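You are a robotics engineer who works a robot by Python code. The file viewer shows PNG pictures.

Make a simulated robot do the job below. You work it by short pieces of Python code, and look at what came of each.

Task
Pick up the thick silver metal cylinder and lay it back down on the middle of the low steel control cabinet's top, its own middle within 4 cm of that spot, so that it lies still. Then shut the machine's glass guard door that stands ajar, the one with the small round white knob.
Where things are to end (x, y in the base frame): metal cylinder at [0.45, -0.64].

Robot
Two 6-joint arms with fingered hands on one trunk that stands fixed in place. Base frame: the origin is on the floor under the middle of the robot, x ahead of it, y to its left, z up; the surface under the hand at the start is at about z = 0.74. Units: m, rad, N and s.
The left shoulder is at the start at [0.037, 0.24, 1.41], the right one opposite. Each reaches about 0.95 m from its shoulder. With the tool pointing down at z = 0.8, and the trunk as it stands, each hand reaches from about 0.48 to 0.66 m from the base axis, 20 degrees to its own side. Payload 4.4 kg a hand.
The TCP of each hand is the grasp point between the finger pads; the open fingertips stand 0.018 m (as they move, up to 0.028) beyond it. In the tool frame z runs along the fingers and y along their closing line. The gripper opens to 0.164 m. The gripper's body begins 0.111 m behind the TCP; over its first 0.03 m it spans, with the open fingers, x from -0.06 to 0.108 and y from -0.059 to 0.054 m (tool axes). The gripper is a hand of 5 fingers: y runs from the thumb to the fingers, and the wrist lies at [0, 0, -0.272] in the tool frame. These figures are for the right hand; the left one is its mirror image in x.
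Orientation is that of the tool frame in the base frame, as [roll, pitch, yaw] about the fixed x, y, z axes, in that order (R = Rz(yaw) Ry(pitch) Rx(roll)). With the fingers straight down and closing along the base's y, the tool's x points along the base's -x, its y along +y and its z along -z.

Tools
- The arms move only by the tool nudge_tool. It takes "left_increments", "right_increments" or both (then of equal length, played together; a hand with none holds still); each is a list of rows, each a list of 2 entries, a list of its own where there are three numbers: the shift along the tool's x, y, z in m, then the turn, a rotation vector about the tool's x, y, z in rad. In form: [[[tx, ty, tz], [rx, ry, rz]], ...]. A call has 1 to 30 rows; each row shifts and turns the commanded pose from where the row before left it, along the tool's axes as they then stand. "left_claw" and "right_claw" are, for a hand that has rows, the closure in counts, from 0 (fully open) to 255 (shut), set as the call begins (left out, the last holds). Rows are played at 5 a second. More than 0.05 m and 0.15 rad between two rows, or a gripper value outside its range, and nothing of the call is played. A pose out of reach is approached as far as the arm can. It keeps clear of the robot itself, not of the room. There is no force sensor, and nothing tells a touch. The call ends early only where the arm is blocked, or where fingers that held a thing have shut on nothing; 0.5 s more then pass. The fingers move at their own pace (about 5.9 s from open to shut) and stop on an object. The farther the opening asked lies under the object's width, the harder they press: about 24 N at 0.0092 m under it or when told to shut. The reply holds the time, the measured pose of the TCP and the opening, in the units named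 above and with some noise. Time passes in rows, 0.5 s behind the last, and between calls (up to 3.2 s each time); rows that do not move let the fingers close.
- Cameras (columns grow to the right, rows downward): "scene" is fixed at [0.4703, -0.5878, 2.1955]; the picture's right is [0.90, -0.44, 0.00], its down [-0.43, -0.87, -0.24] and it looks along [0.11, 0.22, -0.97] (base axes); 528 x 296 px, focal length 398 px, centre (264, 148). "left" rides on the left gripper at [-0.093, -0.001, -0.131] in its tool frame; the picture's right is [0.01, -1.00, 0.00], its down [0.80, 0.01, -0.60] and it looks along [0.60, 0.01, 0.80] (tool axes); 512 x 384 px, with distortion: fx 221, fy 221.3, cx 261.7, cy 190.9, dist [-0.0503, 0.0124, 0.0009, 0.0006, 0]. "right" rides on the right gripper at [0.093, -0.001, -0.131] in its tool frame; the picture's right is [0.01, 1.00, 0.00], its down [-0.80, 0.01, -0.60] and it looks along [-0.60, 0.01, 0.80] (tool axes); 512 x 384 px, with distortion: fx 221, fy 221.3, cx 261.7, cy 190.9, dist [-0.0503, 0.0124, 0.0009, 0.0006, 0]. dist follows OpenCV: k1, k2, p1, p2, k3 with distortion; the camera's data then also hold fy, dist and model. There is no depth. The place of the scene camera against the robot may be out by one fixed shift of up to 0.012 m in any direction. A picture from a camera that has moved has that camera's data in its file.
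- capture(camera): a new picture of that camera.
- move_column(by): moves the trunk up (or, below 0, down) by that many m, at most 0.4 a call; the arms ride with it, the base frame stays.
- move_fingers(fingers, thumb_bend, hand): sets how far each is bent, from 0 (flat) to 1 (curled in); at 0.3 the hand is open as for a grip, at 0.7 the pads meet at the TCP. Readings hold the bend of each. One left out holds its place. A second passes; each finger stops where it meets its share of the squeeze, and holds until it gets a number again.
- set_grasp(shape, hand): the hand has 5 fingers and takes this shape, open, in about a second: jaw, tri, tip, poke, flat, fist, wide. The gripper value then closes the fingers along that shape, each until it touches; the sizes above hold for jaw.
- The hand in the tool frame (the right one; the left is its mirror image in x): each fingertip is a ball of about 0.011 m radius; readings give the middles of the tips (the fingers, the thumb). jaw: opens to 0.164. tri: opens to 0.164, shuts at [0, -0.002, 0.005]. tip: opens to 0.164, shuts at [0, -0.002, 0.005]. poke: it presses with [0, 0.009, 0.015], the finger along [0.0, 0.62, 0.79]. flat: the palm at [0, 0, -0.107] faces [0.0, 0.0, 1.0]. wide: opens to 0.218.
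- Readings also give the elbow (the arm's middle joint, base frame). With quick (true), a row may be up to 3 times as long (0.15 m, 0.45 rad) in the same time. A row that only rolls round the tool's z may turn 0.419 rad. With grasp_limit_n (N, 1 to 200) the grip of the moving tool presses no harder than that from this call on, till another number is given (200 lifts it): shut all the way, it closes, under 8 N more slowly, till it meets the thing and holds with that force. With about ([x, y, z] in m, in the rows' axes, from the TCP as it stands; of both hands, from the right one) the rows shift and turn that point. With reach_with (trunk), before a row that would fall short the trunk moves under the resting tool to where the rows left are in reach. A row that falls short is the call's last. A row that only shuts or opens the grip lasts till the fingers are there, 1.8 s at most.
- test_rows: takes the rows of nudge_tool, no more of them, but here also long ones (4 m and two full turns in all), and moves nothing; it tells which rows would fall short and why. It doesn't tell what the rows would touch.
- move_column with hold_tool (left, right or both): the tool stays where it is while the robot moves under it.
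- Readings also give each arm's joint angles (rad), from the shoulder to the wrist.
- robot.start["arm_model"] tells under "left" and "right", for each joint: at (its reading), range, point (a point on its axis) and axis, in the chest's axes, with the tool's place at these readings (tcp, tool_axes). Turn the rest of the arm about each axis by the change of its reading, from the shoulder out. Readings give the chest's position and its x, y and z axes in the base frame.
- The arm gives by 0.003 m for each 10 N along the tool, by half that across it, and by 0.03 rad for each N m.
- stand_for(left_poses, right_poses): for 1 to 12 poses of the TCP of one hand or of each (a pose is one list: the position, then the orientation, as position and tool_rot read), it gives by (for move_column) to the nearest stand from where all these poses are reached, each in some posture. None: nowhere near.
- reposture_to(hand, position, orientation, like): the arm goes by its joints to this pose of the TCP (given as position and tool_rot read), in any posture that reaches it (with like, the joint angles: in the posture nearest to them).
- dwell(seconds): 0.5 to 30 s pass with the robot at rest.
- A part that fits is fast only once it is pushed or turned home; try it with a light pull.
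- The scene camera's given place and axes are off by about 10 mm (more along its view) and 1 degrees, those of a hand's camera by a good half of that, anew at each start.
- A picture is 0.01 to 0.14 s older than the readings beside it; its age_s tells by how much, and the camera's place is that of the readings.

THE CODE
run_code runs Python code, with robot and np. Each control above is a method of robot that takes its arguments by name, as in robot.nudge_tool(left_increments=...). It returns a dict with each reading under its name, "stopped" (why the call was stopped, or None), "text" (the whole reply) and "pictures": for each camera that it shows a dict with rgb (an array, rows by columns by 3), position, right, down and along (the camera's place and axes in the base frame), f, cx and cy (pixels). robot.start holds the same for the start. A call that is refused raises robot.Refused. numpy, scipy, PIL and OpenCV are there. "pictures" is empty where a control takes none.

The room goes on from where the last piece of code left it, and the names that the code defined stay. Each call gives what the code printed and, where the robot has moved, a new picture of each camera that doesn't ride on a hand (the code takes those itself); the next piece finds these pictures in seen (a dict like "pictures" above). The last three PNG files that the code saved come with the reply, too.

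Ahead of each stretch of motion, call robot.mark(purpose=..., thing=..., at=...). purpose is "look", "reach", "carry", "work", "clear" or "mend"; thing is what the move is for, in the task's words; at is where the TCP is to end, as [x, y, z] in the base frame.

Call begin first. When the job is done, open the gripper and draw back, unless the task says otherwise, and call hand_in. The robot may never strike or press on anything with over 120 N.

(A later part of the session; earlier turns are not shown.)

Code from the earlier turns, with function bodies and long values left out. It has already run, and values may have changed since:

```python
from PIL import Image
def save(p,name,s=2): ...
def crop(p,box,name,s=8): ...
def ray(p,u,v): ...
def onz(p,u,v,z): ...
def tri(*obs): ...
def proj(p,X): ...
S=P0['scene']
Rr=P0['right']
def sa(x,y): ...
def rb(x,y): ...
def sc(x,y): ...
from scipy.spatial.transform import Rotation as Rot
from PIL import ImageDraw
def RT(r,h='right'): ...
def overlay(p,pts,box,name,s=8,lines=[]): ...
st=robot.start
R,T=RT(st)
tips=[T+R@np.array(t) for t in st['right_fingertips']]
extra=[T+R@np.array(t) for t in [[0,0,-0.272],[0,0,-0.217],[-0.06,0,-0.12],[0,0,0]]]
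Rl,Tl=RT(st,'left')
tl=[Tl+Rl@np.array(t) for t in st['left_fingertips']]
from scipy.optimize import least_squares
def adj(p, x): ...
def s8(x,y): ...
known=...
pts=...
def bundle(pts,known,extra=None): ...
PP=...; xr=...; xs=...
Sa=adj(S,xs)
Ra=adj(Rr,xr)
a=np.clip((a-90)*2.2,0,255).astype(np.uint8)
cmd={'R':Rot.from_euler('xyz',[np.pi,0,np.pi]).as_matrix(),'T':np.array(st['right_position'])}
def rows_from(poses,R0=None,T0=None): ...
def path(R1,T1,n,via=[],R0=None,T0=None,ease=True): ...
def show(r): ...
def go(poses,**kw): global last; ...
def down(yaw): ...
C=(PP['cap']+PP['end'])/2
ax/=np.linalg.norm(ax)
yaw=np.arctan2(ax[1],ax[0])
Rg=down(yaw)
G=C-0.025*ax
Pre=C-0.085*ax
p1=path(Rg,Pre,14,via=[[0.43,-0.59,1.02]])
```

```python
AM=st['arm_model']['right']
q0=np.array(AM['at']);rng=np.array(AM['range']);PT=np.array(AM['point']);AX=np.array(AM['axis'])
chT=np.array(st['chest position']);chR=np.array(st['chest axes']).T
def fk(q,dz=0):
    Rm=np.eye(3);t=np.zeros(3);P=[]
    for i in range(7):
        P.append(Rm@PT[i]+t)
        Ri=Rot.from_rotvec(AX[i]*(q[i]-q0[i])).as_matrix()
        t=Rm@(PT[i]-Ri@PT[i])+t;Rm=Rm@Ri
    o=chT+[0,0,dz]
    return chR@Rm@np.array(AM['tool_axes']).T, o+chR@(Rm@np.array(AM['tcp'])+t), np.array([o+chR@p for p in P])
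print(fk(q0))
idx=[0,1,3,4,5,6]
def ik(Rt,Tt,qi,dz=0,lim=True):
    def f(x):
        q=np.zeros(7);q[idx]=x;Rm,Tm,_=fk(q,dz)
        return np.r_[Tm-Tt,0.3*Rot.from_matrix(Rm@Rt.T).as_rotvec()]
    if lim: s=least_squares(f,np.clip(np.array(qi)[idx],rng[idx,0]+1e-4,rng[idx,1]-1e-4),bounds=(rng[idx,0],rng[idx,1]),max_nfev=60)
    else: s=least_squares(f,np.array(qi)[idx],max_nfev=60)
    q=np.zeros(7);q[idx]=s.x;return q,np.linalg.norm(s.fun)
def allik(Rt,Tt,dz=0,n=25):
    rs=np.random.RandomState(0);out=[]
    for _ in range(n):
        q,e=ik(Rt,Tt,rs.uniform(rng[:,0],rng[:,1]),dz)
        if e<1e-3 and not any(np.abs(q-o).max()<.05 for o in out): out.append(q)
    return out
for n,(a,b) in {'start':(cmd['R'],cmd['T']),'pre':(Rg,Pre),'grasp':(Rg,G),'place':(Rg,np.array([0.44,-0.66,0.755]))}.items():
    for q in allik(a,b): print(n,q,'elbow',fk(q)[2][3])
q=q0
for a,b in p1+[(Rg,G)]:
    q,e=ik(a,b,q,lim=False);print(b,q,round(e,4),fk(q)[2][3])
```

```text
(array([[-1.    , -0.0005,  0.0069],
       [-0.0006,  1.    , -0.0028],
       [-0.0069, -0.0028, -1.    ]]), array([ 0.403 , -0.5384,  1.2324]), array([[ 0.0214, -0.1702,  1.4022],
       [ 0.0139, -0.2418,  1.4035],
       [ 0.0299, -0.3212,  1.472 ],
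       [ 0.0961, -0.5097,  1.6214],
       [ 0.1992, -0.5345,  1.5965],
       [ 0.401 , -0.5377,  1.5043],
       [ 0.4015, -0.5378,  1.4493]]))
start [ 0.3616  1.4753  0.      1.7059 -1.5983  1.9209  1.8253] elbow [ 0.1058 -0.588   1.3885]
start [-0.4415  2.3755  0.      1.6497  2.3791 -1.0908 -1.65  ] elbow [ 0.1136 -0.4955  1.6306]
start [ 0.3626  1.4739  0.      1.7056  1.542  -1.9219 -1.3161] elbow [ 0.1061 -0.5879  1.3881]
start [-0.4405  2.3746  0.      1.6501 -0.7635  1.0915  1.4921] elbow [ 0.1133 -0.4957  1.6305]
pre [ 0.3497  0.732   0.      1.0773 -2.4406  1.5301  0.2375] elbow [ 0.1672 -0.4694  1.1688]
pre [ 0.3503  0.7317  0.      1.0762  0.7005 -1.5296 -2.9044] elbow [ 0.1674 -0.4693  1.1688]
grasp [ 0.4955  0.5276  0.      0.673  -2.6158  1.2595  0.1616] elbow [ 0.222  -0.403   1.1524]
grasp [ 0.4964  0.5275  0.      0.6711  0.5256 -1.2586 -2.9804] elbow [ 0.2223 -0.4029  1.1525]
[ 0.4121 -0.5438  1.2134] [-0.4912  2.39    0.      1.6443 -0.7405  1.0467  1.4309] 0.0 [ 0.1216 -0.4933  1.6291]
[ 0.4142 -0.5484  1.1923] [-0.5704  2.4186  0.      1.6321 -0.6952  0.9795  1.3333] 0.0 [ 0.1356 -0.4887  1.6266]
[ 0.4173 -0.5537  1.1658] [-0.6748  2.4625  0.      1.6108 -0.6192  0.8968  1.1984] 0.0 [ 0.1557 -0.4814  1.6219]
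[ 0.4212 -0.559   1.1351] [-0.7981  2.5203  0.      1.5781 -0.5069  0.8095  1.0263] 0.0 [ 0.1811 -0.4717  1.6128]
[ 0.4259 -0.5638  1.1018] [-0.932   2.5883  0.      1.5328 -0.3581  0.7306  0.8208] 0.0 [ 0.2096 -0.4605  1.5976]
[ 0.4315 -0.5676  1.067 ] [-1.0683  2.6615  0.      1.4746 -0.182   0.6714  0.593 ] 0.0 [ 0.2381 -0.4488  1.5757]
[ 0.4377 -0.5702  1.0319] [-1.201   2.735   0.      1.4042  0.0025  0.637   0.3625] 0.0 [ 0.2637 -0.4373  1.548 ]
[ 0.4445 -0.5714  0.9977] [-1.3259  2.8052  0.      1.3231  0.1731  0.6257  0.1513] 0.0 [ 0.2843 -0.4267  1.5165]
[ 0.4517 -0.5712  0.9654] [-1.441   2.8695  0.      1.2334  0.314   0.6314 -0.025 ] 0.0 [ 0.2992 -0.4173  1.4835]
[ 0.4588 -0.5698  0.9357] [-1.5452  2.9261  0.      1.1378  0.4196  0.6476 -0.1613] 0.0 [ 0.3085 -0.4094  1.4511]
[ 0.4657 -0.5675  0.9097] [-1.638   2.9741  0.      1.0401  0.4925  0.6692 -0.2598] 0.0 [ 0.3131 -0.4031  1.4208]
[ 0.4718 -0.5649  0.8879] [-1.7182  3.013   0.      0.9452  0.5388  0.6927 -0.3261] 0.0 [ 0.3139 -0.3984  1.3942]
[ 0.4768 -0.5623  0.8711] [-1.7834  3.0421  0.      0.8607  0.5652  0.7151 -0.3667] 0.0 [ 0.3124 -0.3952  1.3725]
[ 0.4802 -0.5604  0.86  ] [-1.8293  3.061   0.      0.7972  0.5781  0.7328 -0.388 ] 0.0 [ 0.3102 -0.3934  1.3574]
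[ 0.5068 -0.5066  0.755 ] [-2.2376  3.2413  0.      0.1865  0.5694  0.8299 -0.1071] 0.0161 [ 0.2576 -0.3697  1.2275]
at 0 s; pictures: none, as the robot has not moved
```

```python
handpts=np.array([[x,y,z] for x in(-.064,.064) for y in (-.06,.105) for z in (0.02,-.1)]+[[0,-.111,0.015],[-.077,0,-.15],[-.06,.055,-.17],[-.045,-.058,-.15],[.108,0.03,-.13],[.108,-.03,-.13]]+[[x,y,-.3] for x in(-.04,.04) for y in(-.04,.04)])
E=np.array([0.566,-0.46]);H=np.array([0.79,0.025]);KN=PP['kface']
def segd(p,a,b):
    t=np.clip((p-a)@(b-a)/((b-a)@(b-a)),0,1);return np.linalg.norm(p-a-t*(b-a))
print('machine side wall foot',onz(Sa,*sa(865,640)[1:],0),onz(Ra,113,52,0),onz(Ra,250,180,0.4),onz(Ra,120,90,0.4),tri((Ra,250,180),(Sa,351,210)))
W0=np.array([0.76,-0.52]);W1=np.array([0.40,-1.02])
def clear(Rm,Tm):
    P=Tm+handpts@Rm.T
    return round(min(segd(p[:2],E,H) for p in P),3),round(min(np.linalg.norm(p[:2]-KN[:2]) for p in P),3),round(min(segd(p[:2],W0,W1) for p in P),3)
qp,e=ik(Rg,Pre,[0.35,0.73,0,1.08,-2.44,1.53,0.24])
for s in np.linspace(0,1,15):
    q=q0*(1-s)+qp*s;Rm,Tm,P=fk(q);print(round(s,2),Tm,Rm[:,2],'elbow',P[3],clear(Rm,Tm))
```

```text
machine side wall foot [ 0.7918 -0.5814  0.    ] [ 0.4127 -1.3404  0.    ] [ 0.9627 -0.5959  0.4   ] [ 0.5204 -1.1265  0.4   ] (array([ 0.8041, -0.5858,  0.6347]), [0.0029121195081298354, 0.0029121195081297227])
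0.0 [ 0.403  -0.5384  1.2324] [ 0.0069 -0.0028 -1.    ] elbow [ 0.0961 -0.5097  1.6214] (np.float64(0.102), np.float64(0.076), np.float64(0.192))
0.07 [ 0.4086 -0.5717  1.2311] [ 0.0628 -0.015  -0.998 ] elbow [ 0.079  -0.5331  1.5957] (np.float64(0.101), np.float64(0.085), np.float64(0.166))
0.14 [ 0.4125 -0.6034  1.2245] [ 0.1108 -0.0276 -0.9935] elbow [ 0.0651 -0.5533  1.5661] (np.float64(0.109), np.float64(0.103), np.float64(0.144))
0.21 [ 0.415  -0.6327  1.2125] [ 0.1501 -0.0399 -0.9879] elbow [ 0.0546 -0.57    1.5333] (np.float64(0.124), np.float64(0.124), np.float64(0.125))
0.29 [ 0.4168 -0.6585  1.195 ] [ 0.1798 -0.0509 -0.9824] elbow [ 0.0478 -0.5827  1.4979] (np.float64(0.141), np.float64(0.146), np.float64(0.107))
0.36 [ 0.4184 -0.6798  1.172 ] [ 0.1997 -0.0597 -0.9781] elbow [ 0.045  -0.5913  1.4607] (np.float64(0.157), np.float64(0.165), np.float64(0.09))
0.43 [ 0.4204 -0.6957  1.144 ] [ 0.2098 -0.0654 -0.9756] elbow [ 0.0461 -0.5956  1.4225] (np.float64(0.171), np.float64(0.18), np.float64(0.075))
0.5 [ 0.4233 -0.7052  1.1117] [ 0.2103 -0.0674 -0.9754] elbow [ 0.0512 -0.5954  1.384 ] (np.float64(0.18), np.float64(0.19), np.float64(0.064))
0.57 [ 0.4275 -0.7076  1.0761] [ 0.2016 -0.0653 -0.9773] elbow [ 0.06   -0.5907  1.3461] (np.float64(0.185), np.float64(0.194), np.float64(0.056))
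0.64 [ 0.4331 -0.7024  1.0382] [ 0.1845 -0.0591 -0.9811] elbow [ 0.0722 -0.5813  1.3095] (np.float64(0.184), np.float64(0.192), np.float64(0.052))
0.71 [ 0.4403 -0.6892  0.9992] [ 0.1596 -0.0493 -0.986 ] elbow [ 0.0875 -0.5674  1.2749] (np.float64(0.178), np.float64(0.184), np.float64(0.052))
0.79 [ 0.449  -0.6681  0.9606] [ 0.1278 -0.0367 -0.9912] elbow [ 0.1052 -0.549   1.2431] (np.float64(0.169), np.float64(0.172), np.float64(0.055))
0.86 [ 0.4588 -0.6392  0.9237] [ 0.0898 -0.023  -0.9958] elbow [ 0.1248 -0.5264  1.2144] (np.float64(0.137), np.float64(0.156), np.float64(0.063))
0.93 [ 0.4694 -0.6031  0.8898] [ 0.0468 -0.01   -0.9989] elbow [ 0.1457 -0.4997  1.1895] (np.float64(0.099), np.float64(0.116), np.float64(0.076))
1.0 [ 0.4802 -0.5604  0.86  ] [ 0.     -0.     -1.0001] elbow [ 0.1672 -0.4694  1.1688] (np.float64(0.06), np.float64(0.07), np.float64(0.094))
at 0 s; pictures: none, as the robot has not moved
```

```python
robot.mark(purpose='reach',thing='thick silver metal cylinder',at=Pre.tolist())
r=robot.reposture_to(hand='right',position=Pre.tolist(),orientation=Rot.from_matrix(Rg).as_euler('xyz').tolist(),like=qp.tolist())
cmd['R'],cmd['T']=Rg,Pre.copy(); last=r; show(r)
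def cap(c): return robot.capture(camera=c)['pictures'][c]
R1=cap('right');S1=cap('scene');save(R1,'a.png',3);save(S1,'b.png',3)
```

```text
t 4.9 stopped None
right_position [0.4788, -0.5605, 0.8608]
right_tool_rot [3.14, 0.0, -2.035]
right_opening 0.1637
right_bend [0.3, 0.3]
right_fingertips [[0.0428, 0.0931, 0.0065], [0.0139, 0.0929, 0.0068], [-0.0142, 0.0934, 0.007], [-0.043, 0.093, 0.0072], [0.0001, -0.0965, 0.0044]]
right_joint angles [0.325, 0.744, 0.0, 1.126, -2.426, 1.541, 0.262]
right_elbow [0.1574, -0.4765, 1.1684]
chest position [0.0094, -0.003, 1.4013]
left_position [0.6544, 0.2415, 0.999]
meas-cmd [-0.0014 -0.0001  0.0008] [ 0.0007  0.0014 -0.0048]
at 5 s; pictures: scene, a.png, b.png
```

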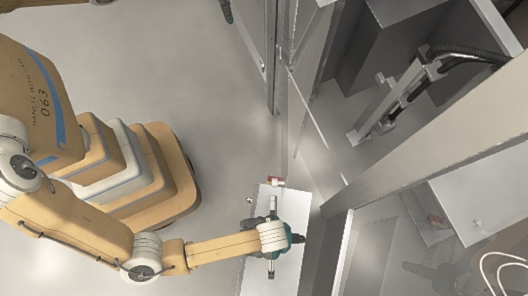

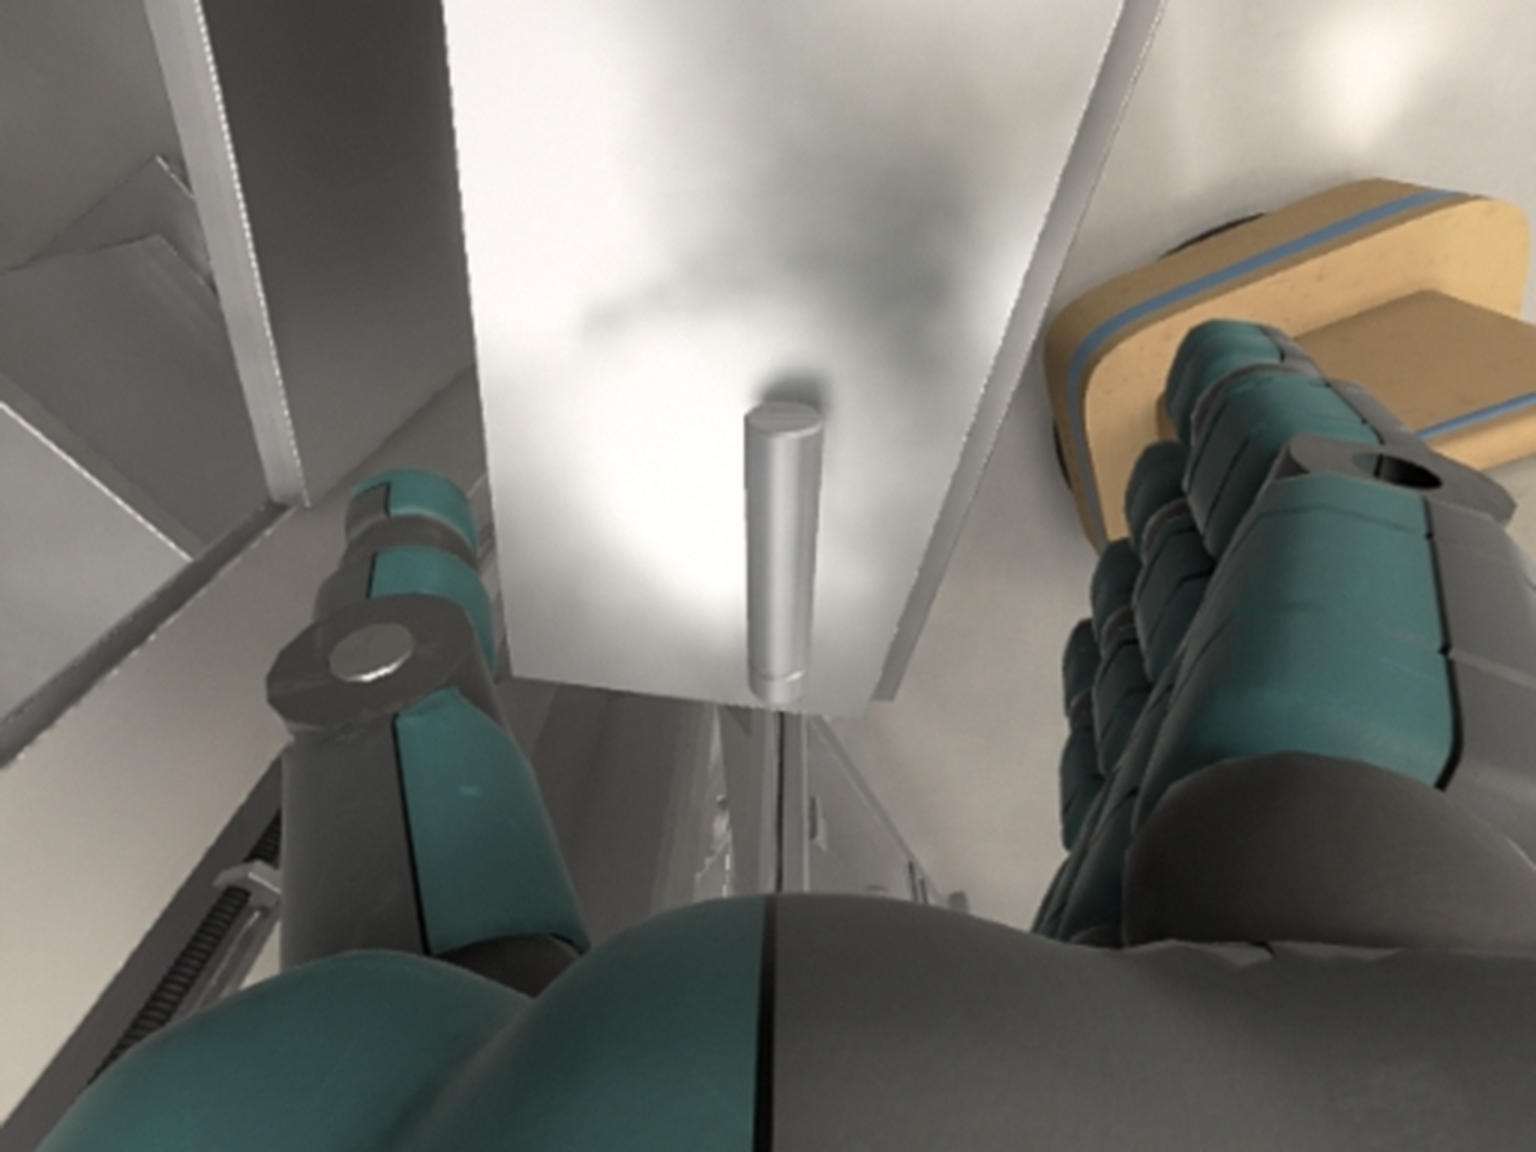

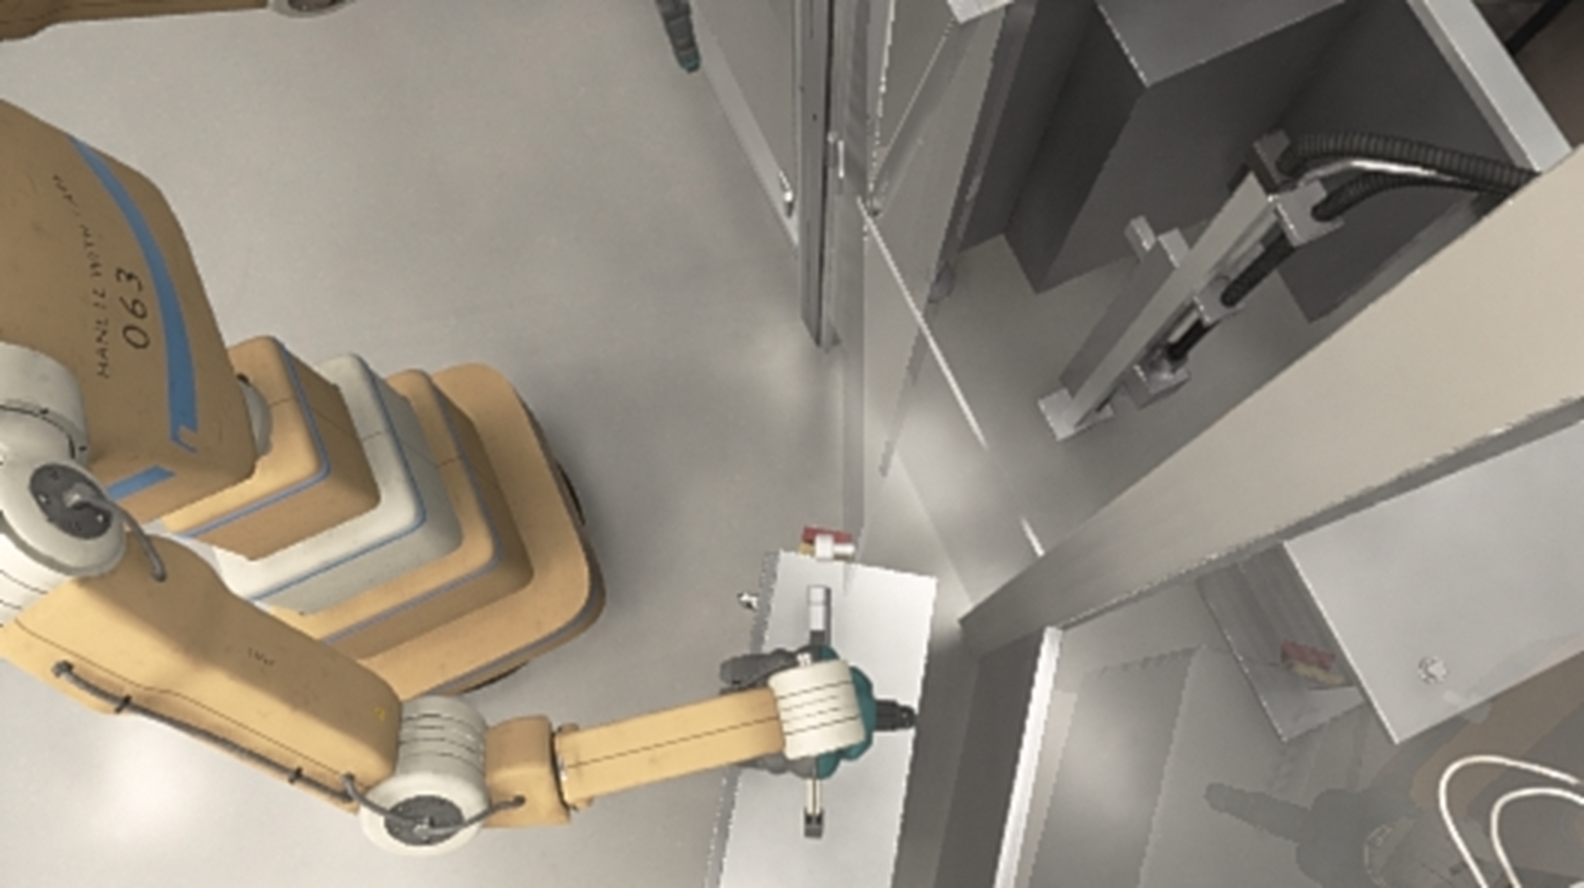

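```python
crop(R1,(220,115,310,255),'a.png',8)
Rs=[cap('right')['rgb'].astype(float) for _ in range(5)]
a=np.clip((np.mean(Rs,0)-50)*1.7,0,255).astype(np.uint8)
crop({'rgb':a},(160,200,330,310),'b.png',8)
crop(S1,(230,165,320,290),'c.png',8)
```

```text
at 5 s; pictures: a.png, b.png, c.png
```

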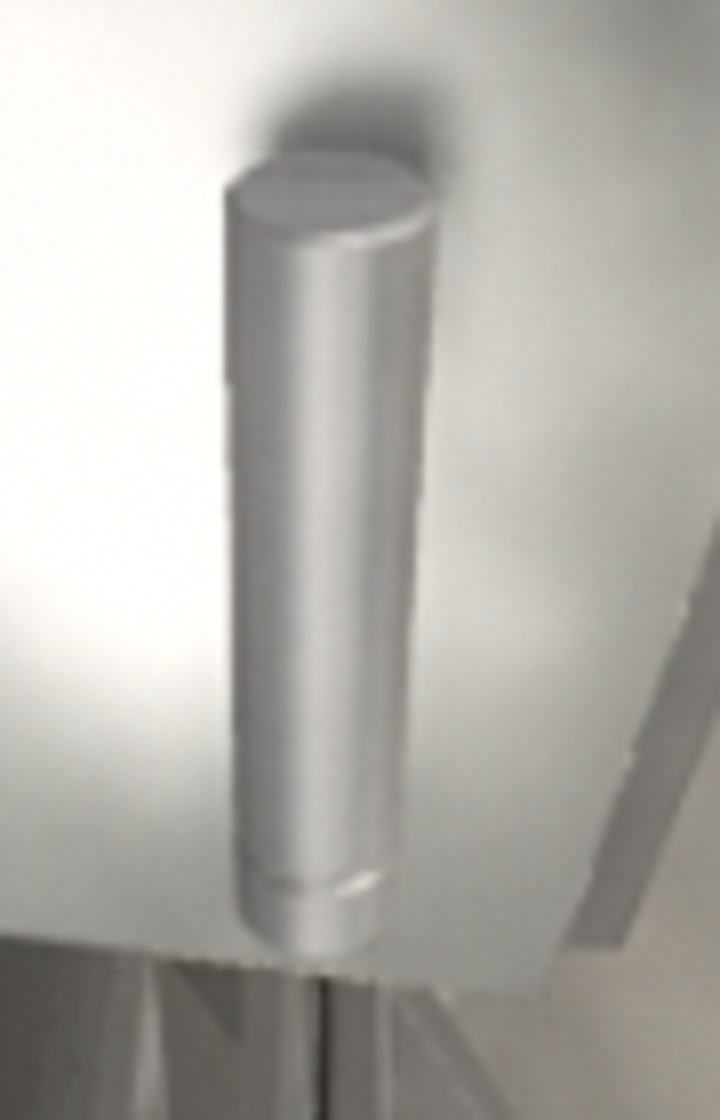

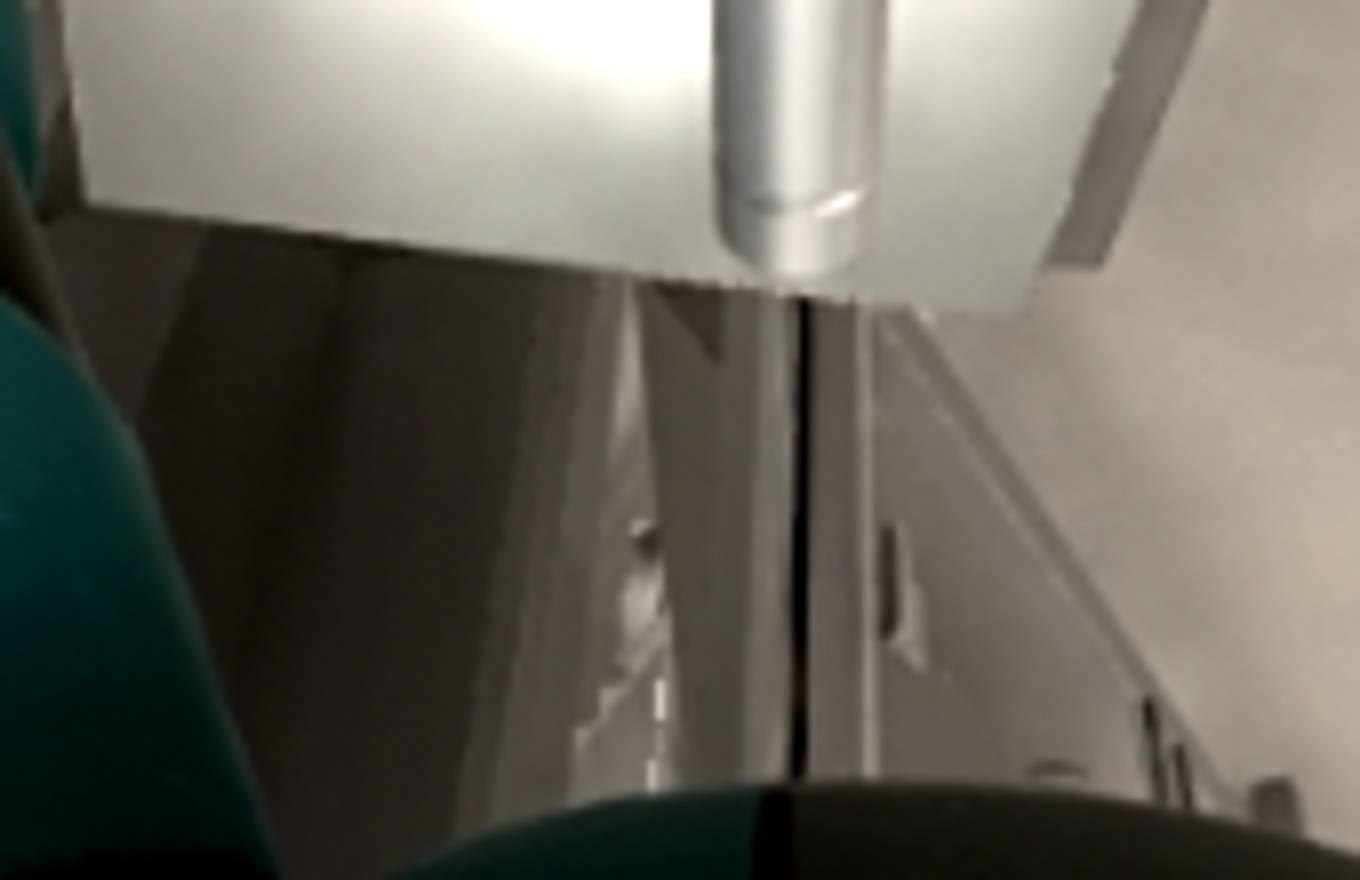

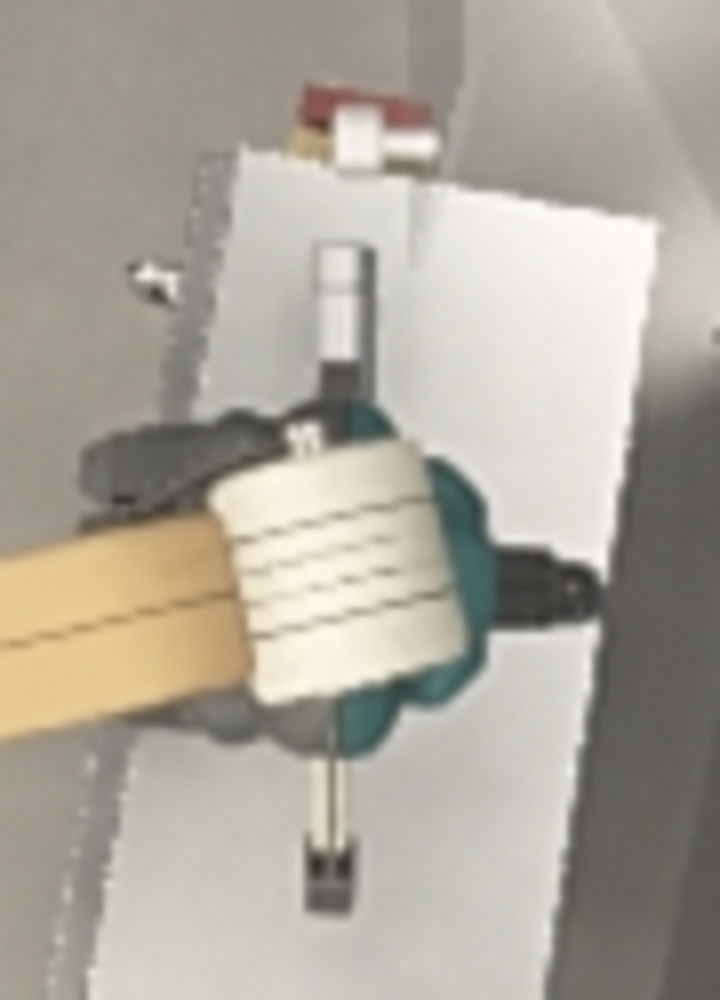

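```python
def a1(x,y): return (R1,220+x/8-.5,115+y/8-.5)
def b1(x,y): return (R1,160+x/8-.5,200+y/8-.5)
pts['cFR'].append(b1(86,203));pts['cFL'].append(b1(1022,320));pts['end'].append(a1(331,198));pts['cap'].append(a1(315,908))
R_,T_=RT(last)
known.append((T_+R_@np.array(last['right_fingertips'][4]),np.array([230+570/8-.5,165+592/8-.5])))
ex=lambda P:[(P['cFR'][2]-P['cFL'][2])/.001,(P['cap'][2]-P['end'][2])/.001,(P['cap'][2]-P['cFL'][2]-0.015)/.002]
xs,xr,PP=bundle(pts,known,ex)
Sa=adj(S,xs);Ra=adj(Rr,xr);R1a=adj(R1,xr)
zc=PP['end'][2]
print('dia',np.linalg.norm(onz(R1a,*a1(225,230)[1:],zc)-onz(R1a,*a1(438,230)[1:],zc)),np.linalg.norm(onz(R1a,*a1(235,850)[1:],zc)-onz(R1a,*a1(402,850)[1:],zc)))
from scipy.ndimage import map_coordinates,gaussian_filter1d
def edge(p,a,b,n=25,w=3):
    g=p['rgb'].astype(float).mean(2);a=np.array(a,float);b=np.array(b,float);d=(b-a)/np.linalg.norm(b-a);nn=np.array([-d[1],d[0]]);o=[]
    ss=np.arange(-w,w+.01,.1)
    for t in np.linspace(0,1,n):
        c=a+(b-a)*t;q=c+ss[:,None]*nn;v=map_coordinates(g,[q[:,1],q[:,0]],order=3);gr=np.abs(gaussian_filter1d(v,4,order=1));o.append(q[gr.argmax()])
    return np.array(o)
e0b=edge(Rr,(120,58),(245,141));e1b=edge(R1,(148,5),(161,150))
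e0f=edge(Rr,(185,5),(320,114),w=2);e1f=edge(R1,(372,5),(320,145),w=2)
u=np.array([0.585,0.811]);nn=np.array([0.811,-0.585])
for z in [0.72,0.73,0.74,0.75]:
    out=[]
    for p,e in [(Ra,e0b),(R1a,e1b),(Ra,e0f),(R1a,e1f)]:
        X=np.array([onz(p,*q,z)[:2] for q in e])-[0.5,-0.55];c=np.polyfit(X@u,X@nn,1);out.append(c)
    print(z,np.array(out).ravel(),'widths',out[0][1]-out[2][1],out[1][1]-out[3][1])
print('top centre',(onz(Ra,113,53.5,PP['cFL'][2])+PP['cFL'])/2)
```

```text
cost 10.424287299323701 cams [-0.003  -0.0211 -0.0135 -0.0049  0.002   0.0101 -0.0056 -0.0014 -0.0043
  0.0017  0.004   0.0015]
cFR [ 0.6828 -0.4745  0.7467] [0.0019 0.002  0.0052]
cFL [ 0.5261 -0.363   0.747 ] [0.0015 0.0025 0.0052]
cap [ 0.5487 -0.4244  0.7634] [0.0014 0.0023 0.0052]
end [ 0.4855 -0.5496  0.7633] [0.0013 0.0017 0.0054]
kface [ 0.5422 -0.4294  1.0997] [0.0018 0.0016 0.0052]
kbase [ 0.5726 -0.4442  1.0996] [0.0019 0.0016 0.0052]
dia 0.02987998323793192 0.030308472402880378
0.72 [-0.0021  0.1176 -0.0088  0.1168 -0.0057 -0.0831  0.0022 -0.0969] widths 0.2006642711028694 0.2136870478402895
0.73 [-0.0021  0.1134 -0.0088  0.1127 -0.0057 -0.0841  0.0022 -0.0931] widths 0.19753678249534667 0.20580689129436547
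0.74 [-0.0021  0.1092 -0.0088  0.1085 -0.0057 -0.0852  0.0022 -0.0894] widths 0.194409293887824 0.1979267347484413
0.75 [-0.0021  0.105  -0.0088  0.1044 -0.0057 -0.0862  0.0022 -0.0857] widths 0.19128180528030117 0.19004657820251716
top centre [ 0.4487 -0.6343  0.747 ]
at 5 s; pictures: none, as the robot has not moved
```

```python
C=(PP['cap']+PP['end'])/2; ax=PP['cap']-PP['end']; ax[2]=0; ax/=np.linalg.norm(ax); yaw=np.arctan2(ax[1],ax[0]); lat=np.array([ax[1],-ax[0],0]);print(C,np.degrees(yaw))
kb=PP['kbase'];dd=np.array([0.79,0.03])-kb[:2];dd/=np.linalg.norm(dd);dn=np.array([dd[1],-dd[0],0])
def ondoor(p,u,v):
    o,d=ray(p,u,v);return o+d*((kb+0.003*dn-o)@dn)/(d@dn)
for p,u_,v_ in [(Ra,298.5,150),(Ra,299.5,163),(Sa,*sa(520,230)[1:]),(Sa,*sa(465,440)[1:]),(R1a,*b1(490,560)[1:]),(R1a,*b1(520,450)[1:])]:
    X=ondoor(p,u_,v_);print(X,'along',(X-C)@ax,'lat',(X-C)@lat)
print('knob',(kb-C)@ax,(kb-C)@lat)
ls=[]
for o in [0.02,0.04]:
    e=kb[:2]-o*dd; ls.append(([*e,0.8],[*e,1.3]))
a=np.clip((Rr['rgb'].astype(float)-60)*1.7,0,255).astype(np.uint8)
overlay(dict(Ra,rgb=a),[],(260,110,360,300),'a.png',6,ls);crop({'rgb':a},(260,110,360,300),'b.png',6)
overlay(R1a,[],(160,180,330,310),'c.png',7,ls)
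```

```text
[ 0.5171 -0.487   0.7634] 63.2080524188622
[ 0.5752 -0.4456  0.8471] along 0.06316265456683888 lat 0.0332102987435531
[ 0.5717 -0.4532  0.9198] along 0.0547968720734438 lat 0.03352554794297218
[ 0.5728 -0.4508  1.2452] along 0.05740165045837193 lat 0.03342739163766998
[ 0.5784 -0.4386  0.662 ] along 0.07081362935503636 lat 0.03292198576402486
[ 0.5531 -0.4938  0.874 ] along 0.010165824595222805 lat 0.03520738726856495
[ 0.5559 -0.4878  0.8537] along 0.016773393055220496 lat 0.034958393146524845
knob 0.063217946742962 0.030206085882854644
at 5 s; pictures: a.png, b.png, c.png
```

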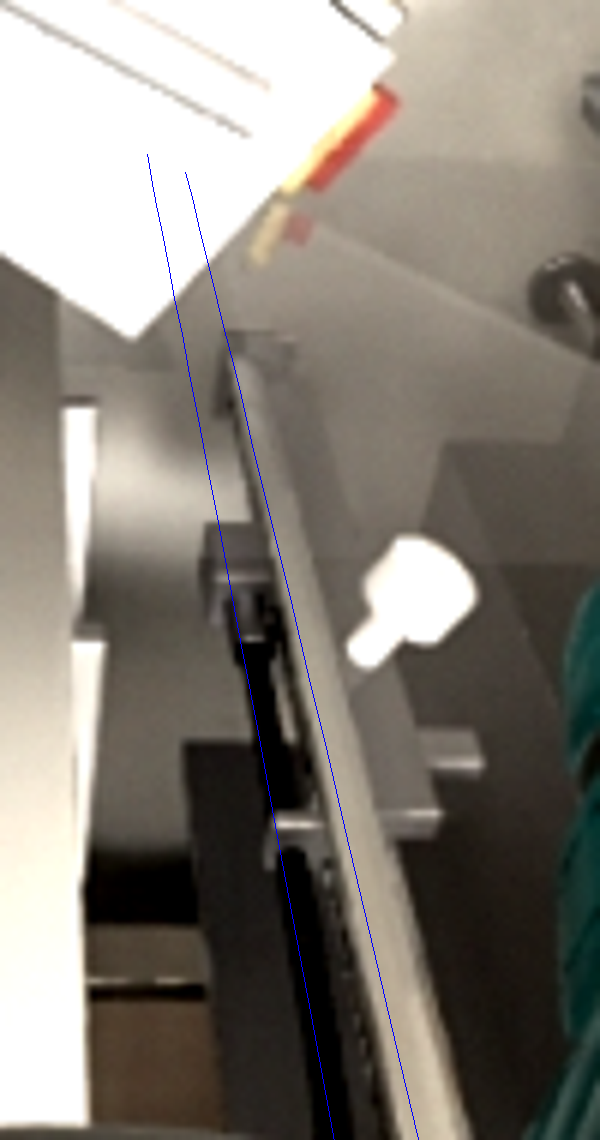

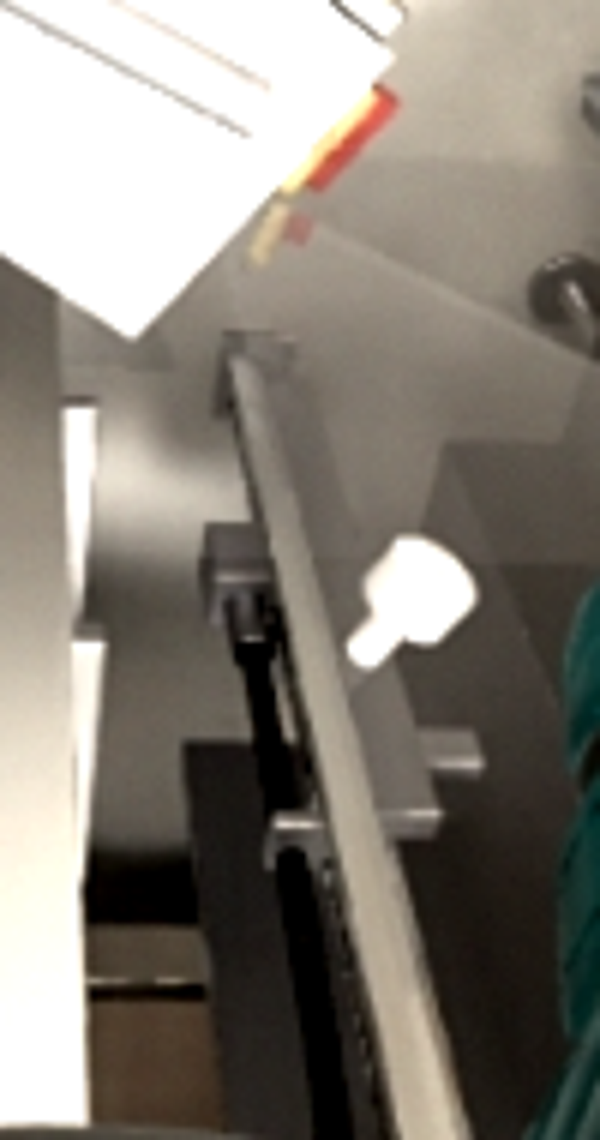

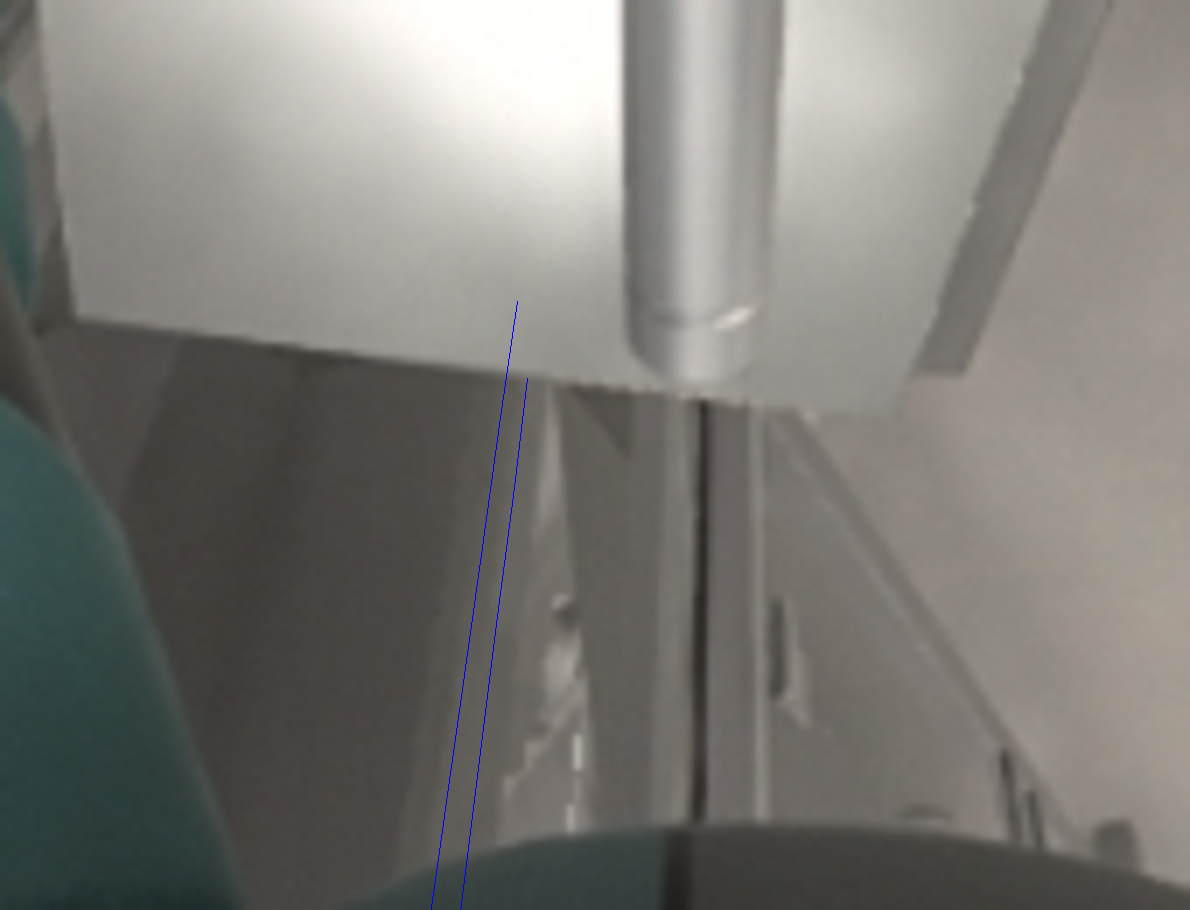

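```python
Rg=down(yaw); G=C-0.024*ax-0.001*lat; G[2]=0.777
robot.mark(purpose='reach',thing='thick silver metal cylinder',at=G.tolist())
r=go(path(Rg,G,16,via=[G+[0,0,0.05]-0.015*ax]),right_claw=162)
R2=cap('right');save(R2,'a.png',3);S2=cap('scene');crop(S2,(230,165,320,290),'c.png',8)
```

```text
t 8.6 stopped None
right_position [0.5058, -0.508, 0.7765]
right_tool_rot [3.14, 0.0, -2.035]
right_opening 0.0597
right_bend [0.56, 0.55]
right_fingertips [[0.0432, 0.0405, 0.006], [0.0145, 0.0404, 0.0064], [-0.0141, 0.0407, 0.0057], [-0.0433, 0.0413, 0.0056], [0.0006, -0.0439, 0.0034]]
right_joint angles [0.421, 0.559, 0.0, 0.869, -2.595, 1.367, 0.223]
right_elbow [0.1951, -0.4153, 1.1475]
chest position [0.0101, -0.0023, 1.4007]
left_position [0.6544, 0.2416, 0.999]
meas-cmd [ 0.0004 -0.     -0.0005] [0.0007 0.0014 0.0034]
at 9 s; pictures: scene, a.png, c.png
```

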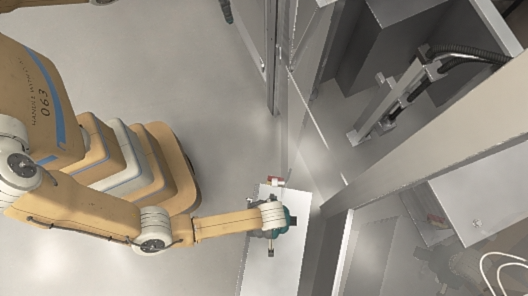

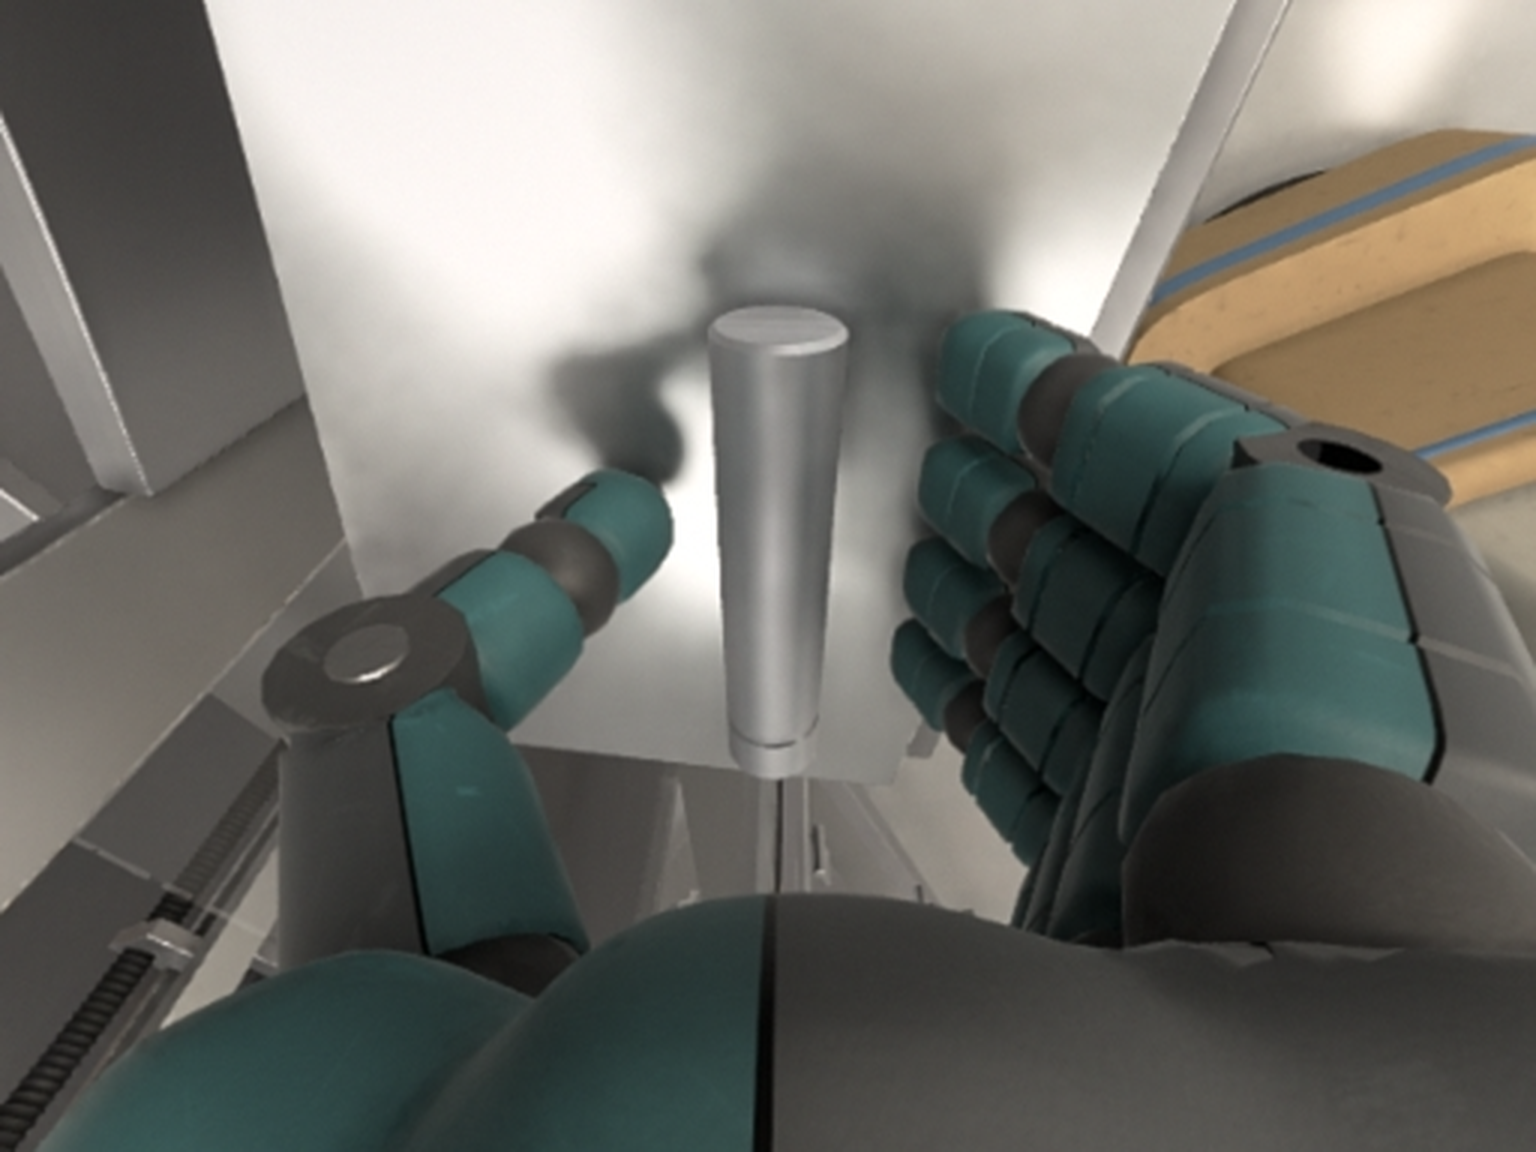

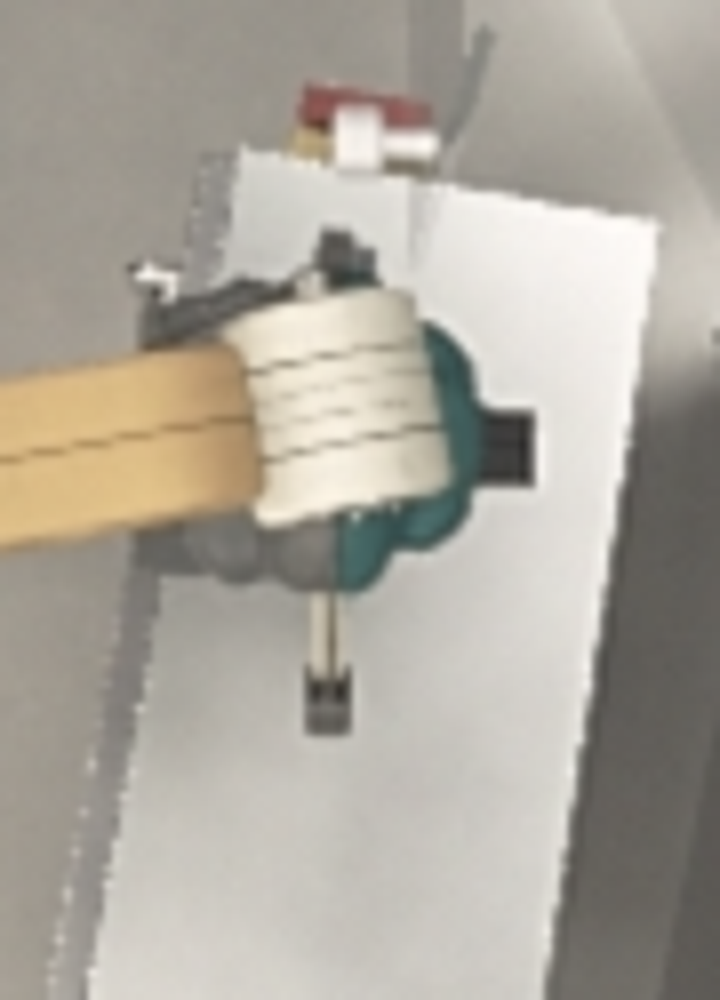

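```python
def r2(x,y): return (R2,x/3-.5,y/3-.5)
pts['cFL'].append(r2(892,784));pts['end'].append(r2(778.5,330));pts['cap'].append(r2(772.5,747))
xs,xr,PP=bundle(pts,known,ex)
Sa=adj(S,xs);Ra=adj(Rr,xr);R1a=adj(R1,xr);R2a=adj(R2,xr)
e2b=edge(R2,(69,5),(98,120));e2f=edge(R2,(409,5),(366,105),w=2)
for z in [0.735,0.74,0.745,0.75]:
    out=[]
    for p,e in [(Ra,e0b),(R1a,e1b),(R2a,e2b),(Ra,e0f),(R1a,e1f),(R2a,e2f)]:
        X=np.array([onz(p,*q,z)[:2] for q in e])-[0.5,-0.55];out.append(np.polyfit(X@u,X@nn,1)[1])
    out=np.array(out);print(z,out[:3]-out[3:])
R_,T_=RT(last)
for k in ['end','cap']: print(k,R_.T@(PP[k]-T_))
overlay(R2a,[T_+R_@np.array(t) for t in last['right_fingertips']]+[PP['end'],PP['cap']],(150,80,400,280),'a.png',5)
```

```text
cost 14.155294495466956 cams [-0.006  -0.0195 -0.0133 -0.0064 -0.001   0.0088 -0.0107 -0.0075 -0.0032
  0.0031  0.0018 -0.0004]
cFR [ 0.6827 -0.4769  0.7488] [0.0016 0.0017 0.0046]
cFL [ 0.5265 -0.3654  0.7492] [0.0014 0.002  0.0045]
cap [ 0.5492 -0.4266  0.7657] [0.0013 0.0018 0.0045]
end [ 0.4852 -0.5515  0.7654] [0.0012 0.0015 0.0046]
kface [ 0.5424 -0.4296  1.0993] [0.0018 0.0015 0.0051]
kbase [ 0.5728 -0.4446  1.0993] [0.0019 0.0015 0.0051]
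0.735 [0.1967 0.2026 0.2095]
0.74 [0.1952 0.1986 0.2035]
0.745 [0.1936 0.1947 0.1975]
0.75 [0.192  0.1907 0.1915]
end [ 0.0481 -0.001   0.0111]
cap [-0.0922 -0.0023  0.0108]
at 9 s; pictures: a.png
```

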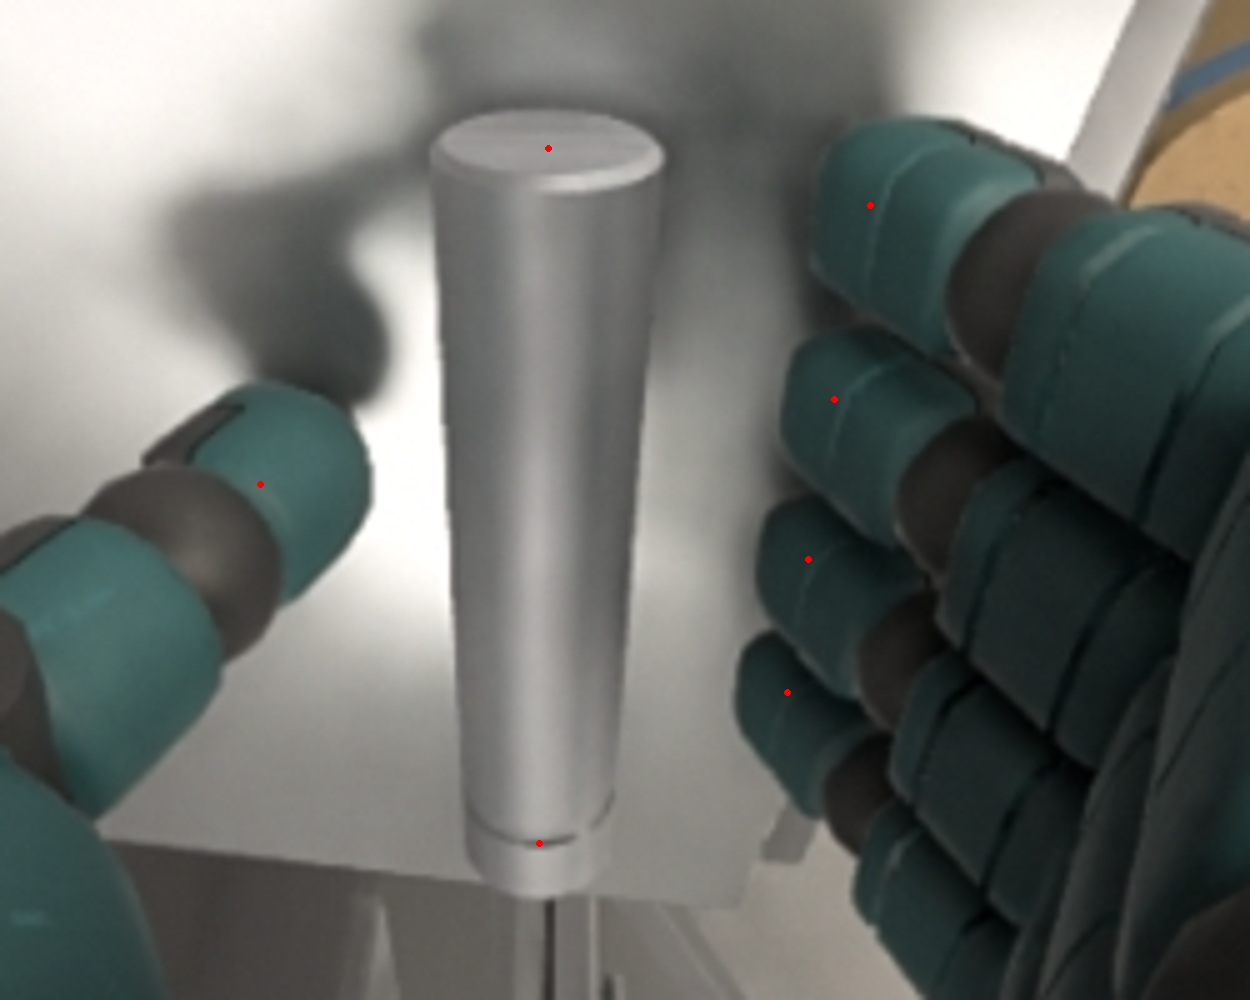

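```python
G2=G+0.002*lat; G2[2]=0.766
robot.mark(purpose='reach',thing='thick silver metal cylinder',at=G2.tolist())
r=go(path(Rg,G2,3)+[(Rg,G2)]*6,right_claw=255)
R3=cap('right');save(R3,'a.png',3)
```

```text
t 10.8 stopped None
right_position [0.5101, -0.5096, 0.7721]
right_tool_rot [-3.138, 0.0, -2.031]
right_opening 0.0272
right_bend [0.66, 0.61]
right_fingertips [[0.043, 0.0193, 0.006], [0.0139, 0.0188, 0.0065], [-0.0136, 0.0192, 0.0056], [-0.0431, 0.019, 0.0066], [0.0006, -0.0319, 0.0019]]
right_joint angles [0.447, 0.552, 0.0, 0.81, -2.602, 1.332, 0.202]
right_elbow [0.2063, -0.4127, 1.1464]
chest position [0.0092, 0.0007, 1.4006]
left_position [0.6541, 0.2421, 0.9983]
meas-cmd [ 0.0029 -0.0007  0.0061] [-0.0016 -0.0032  0.0074]
at 11 s; pictures: scene, a.png
```

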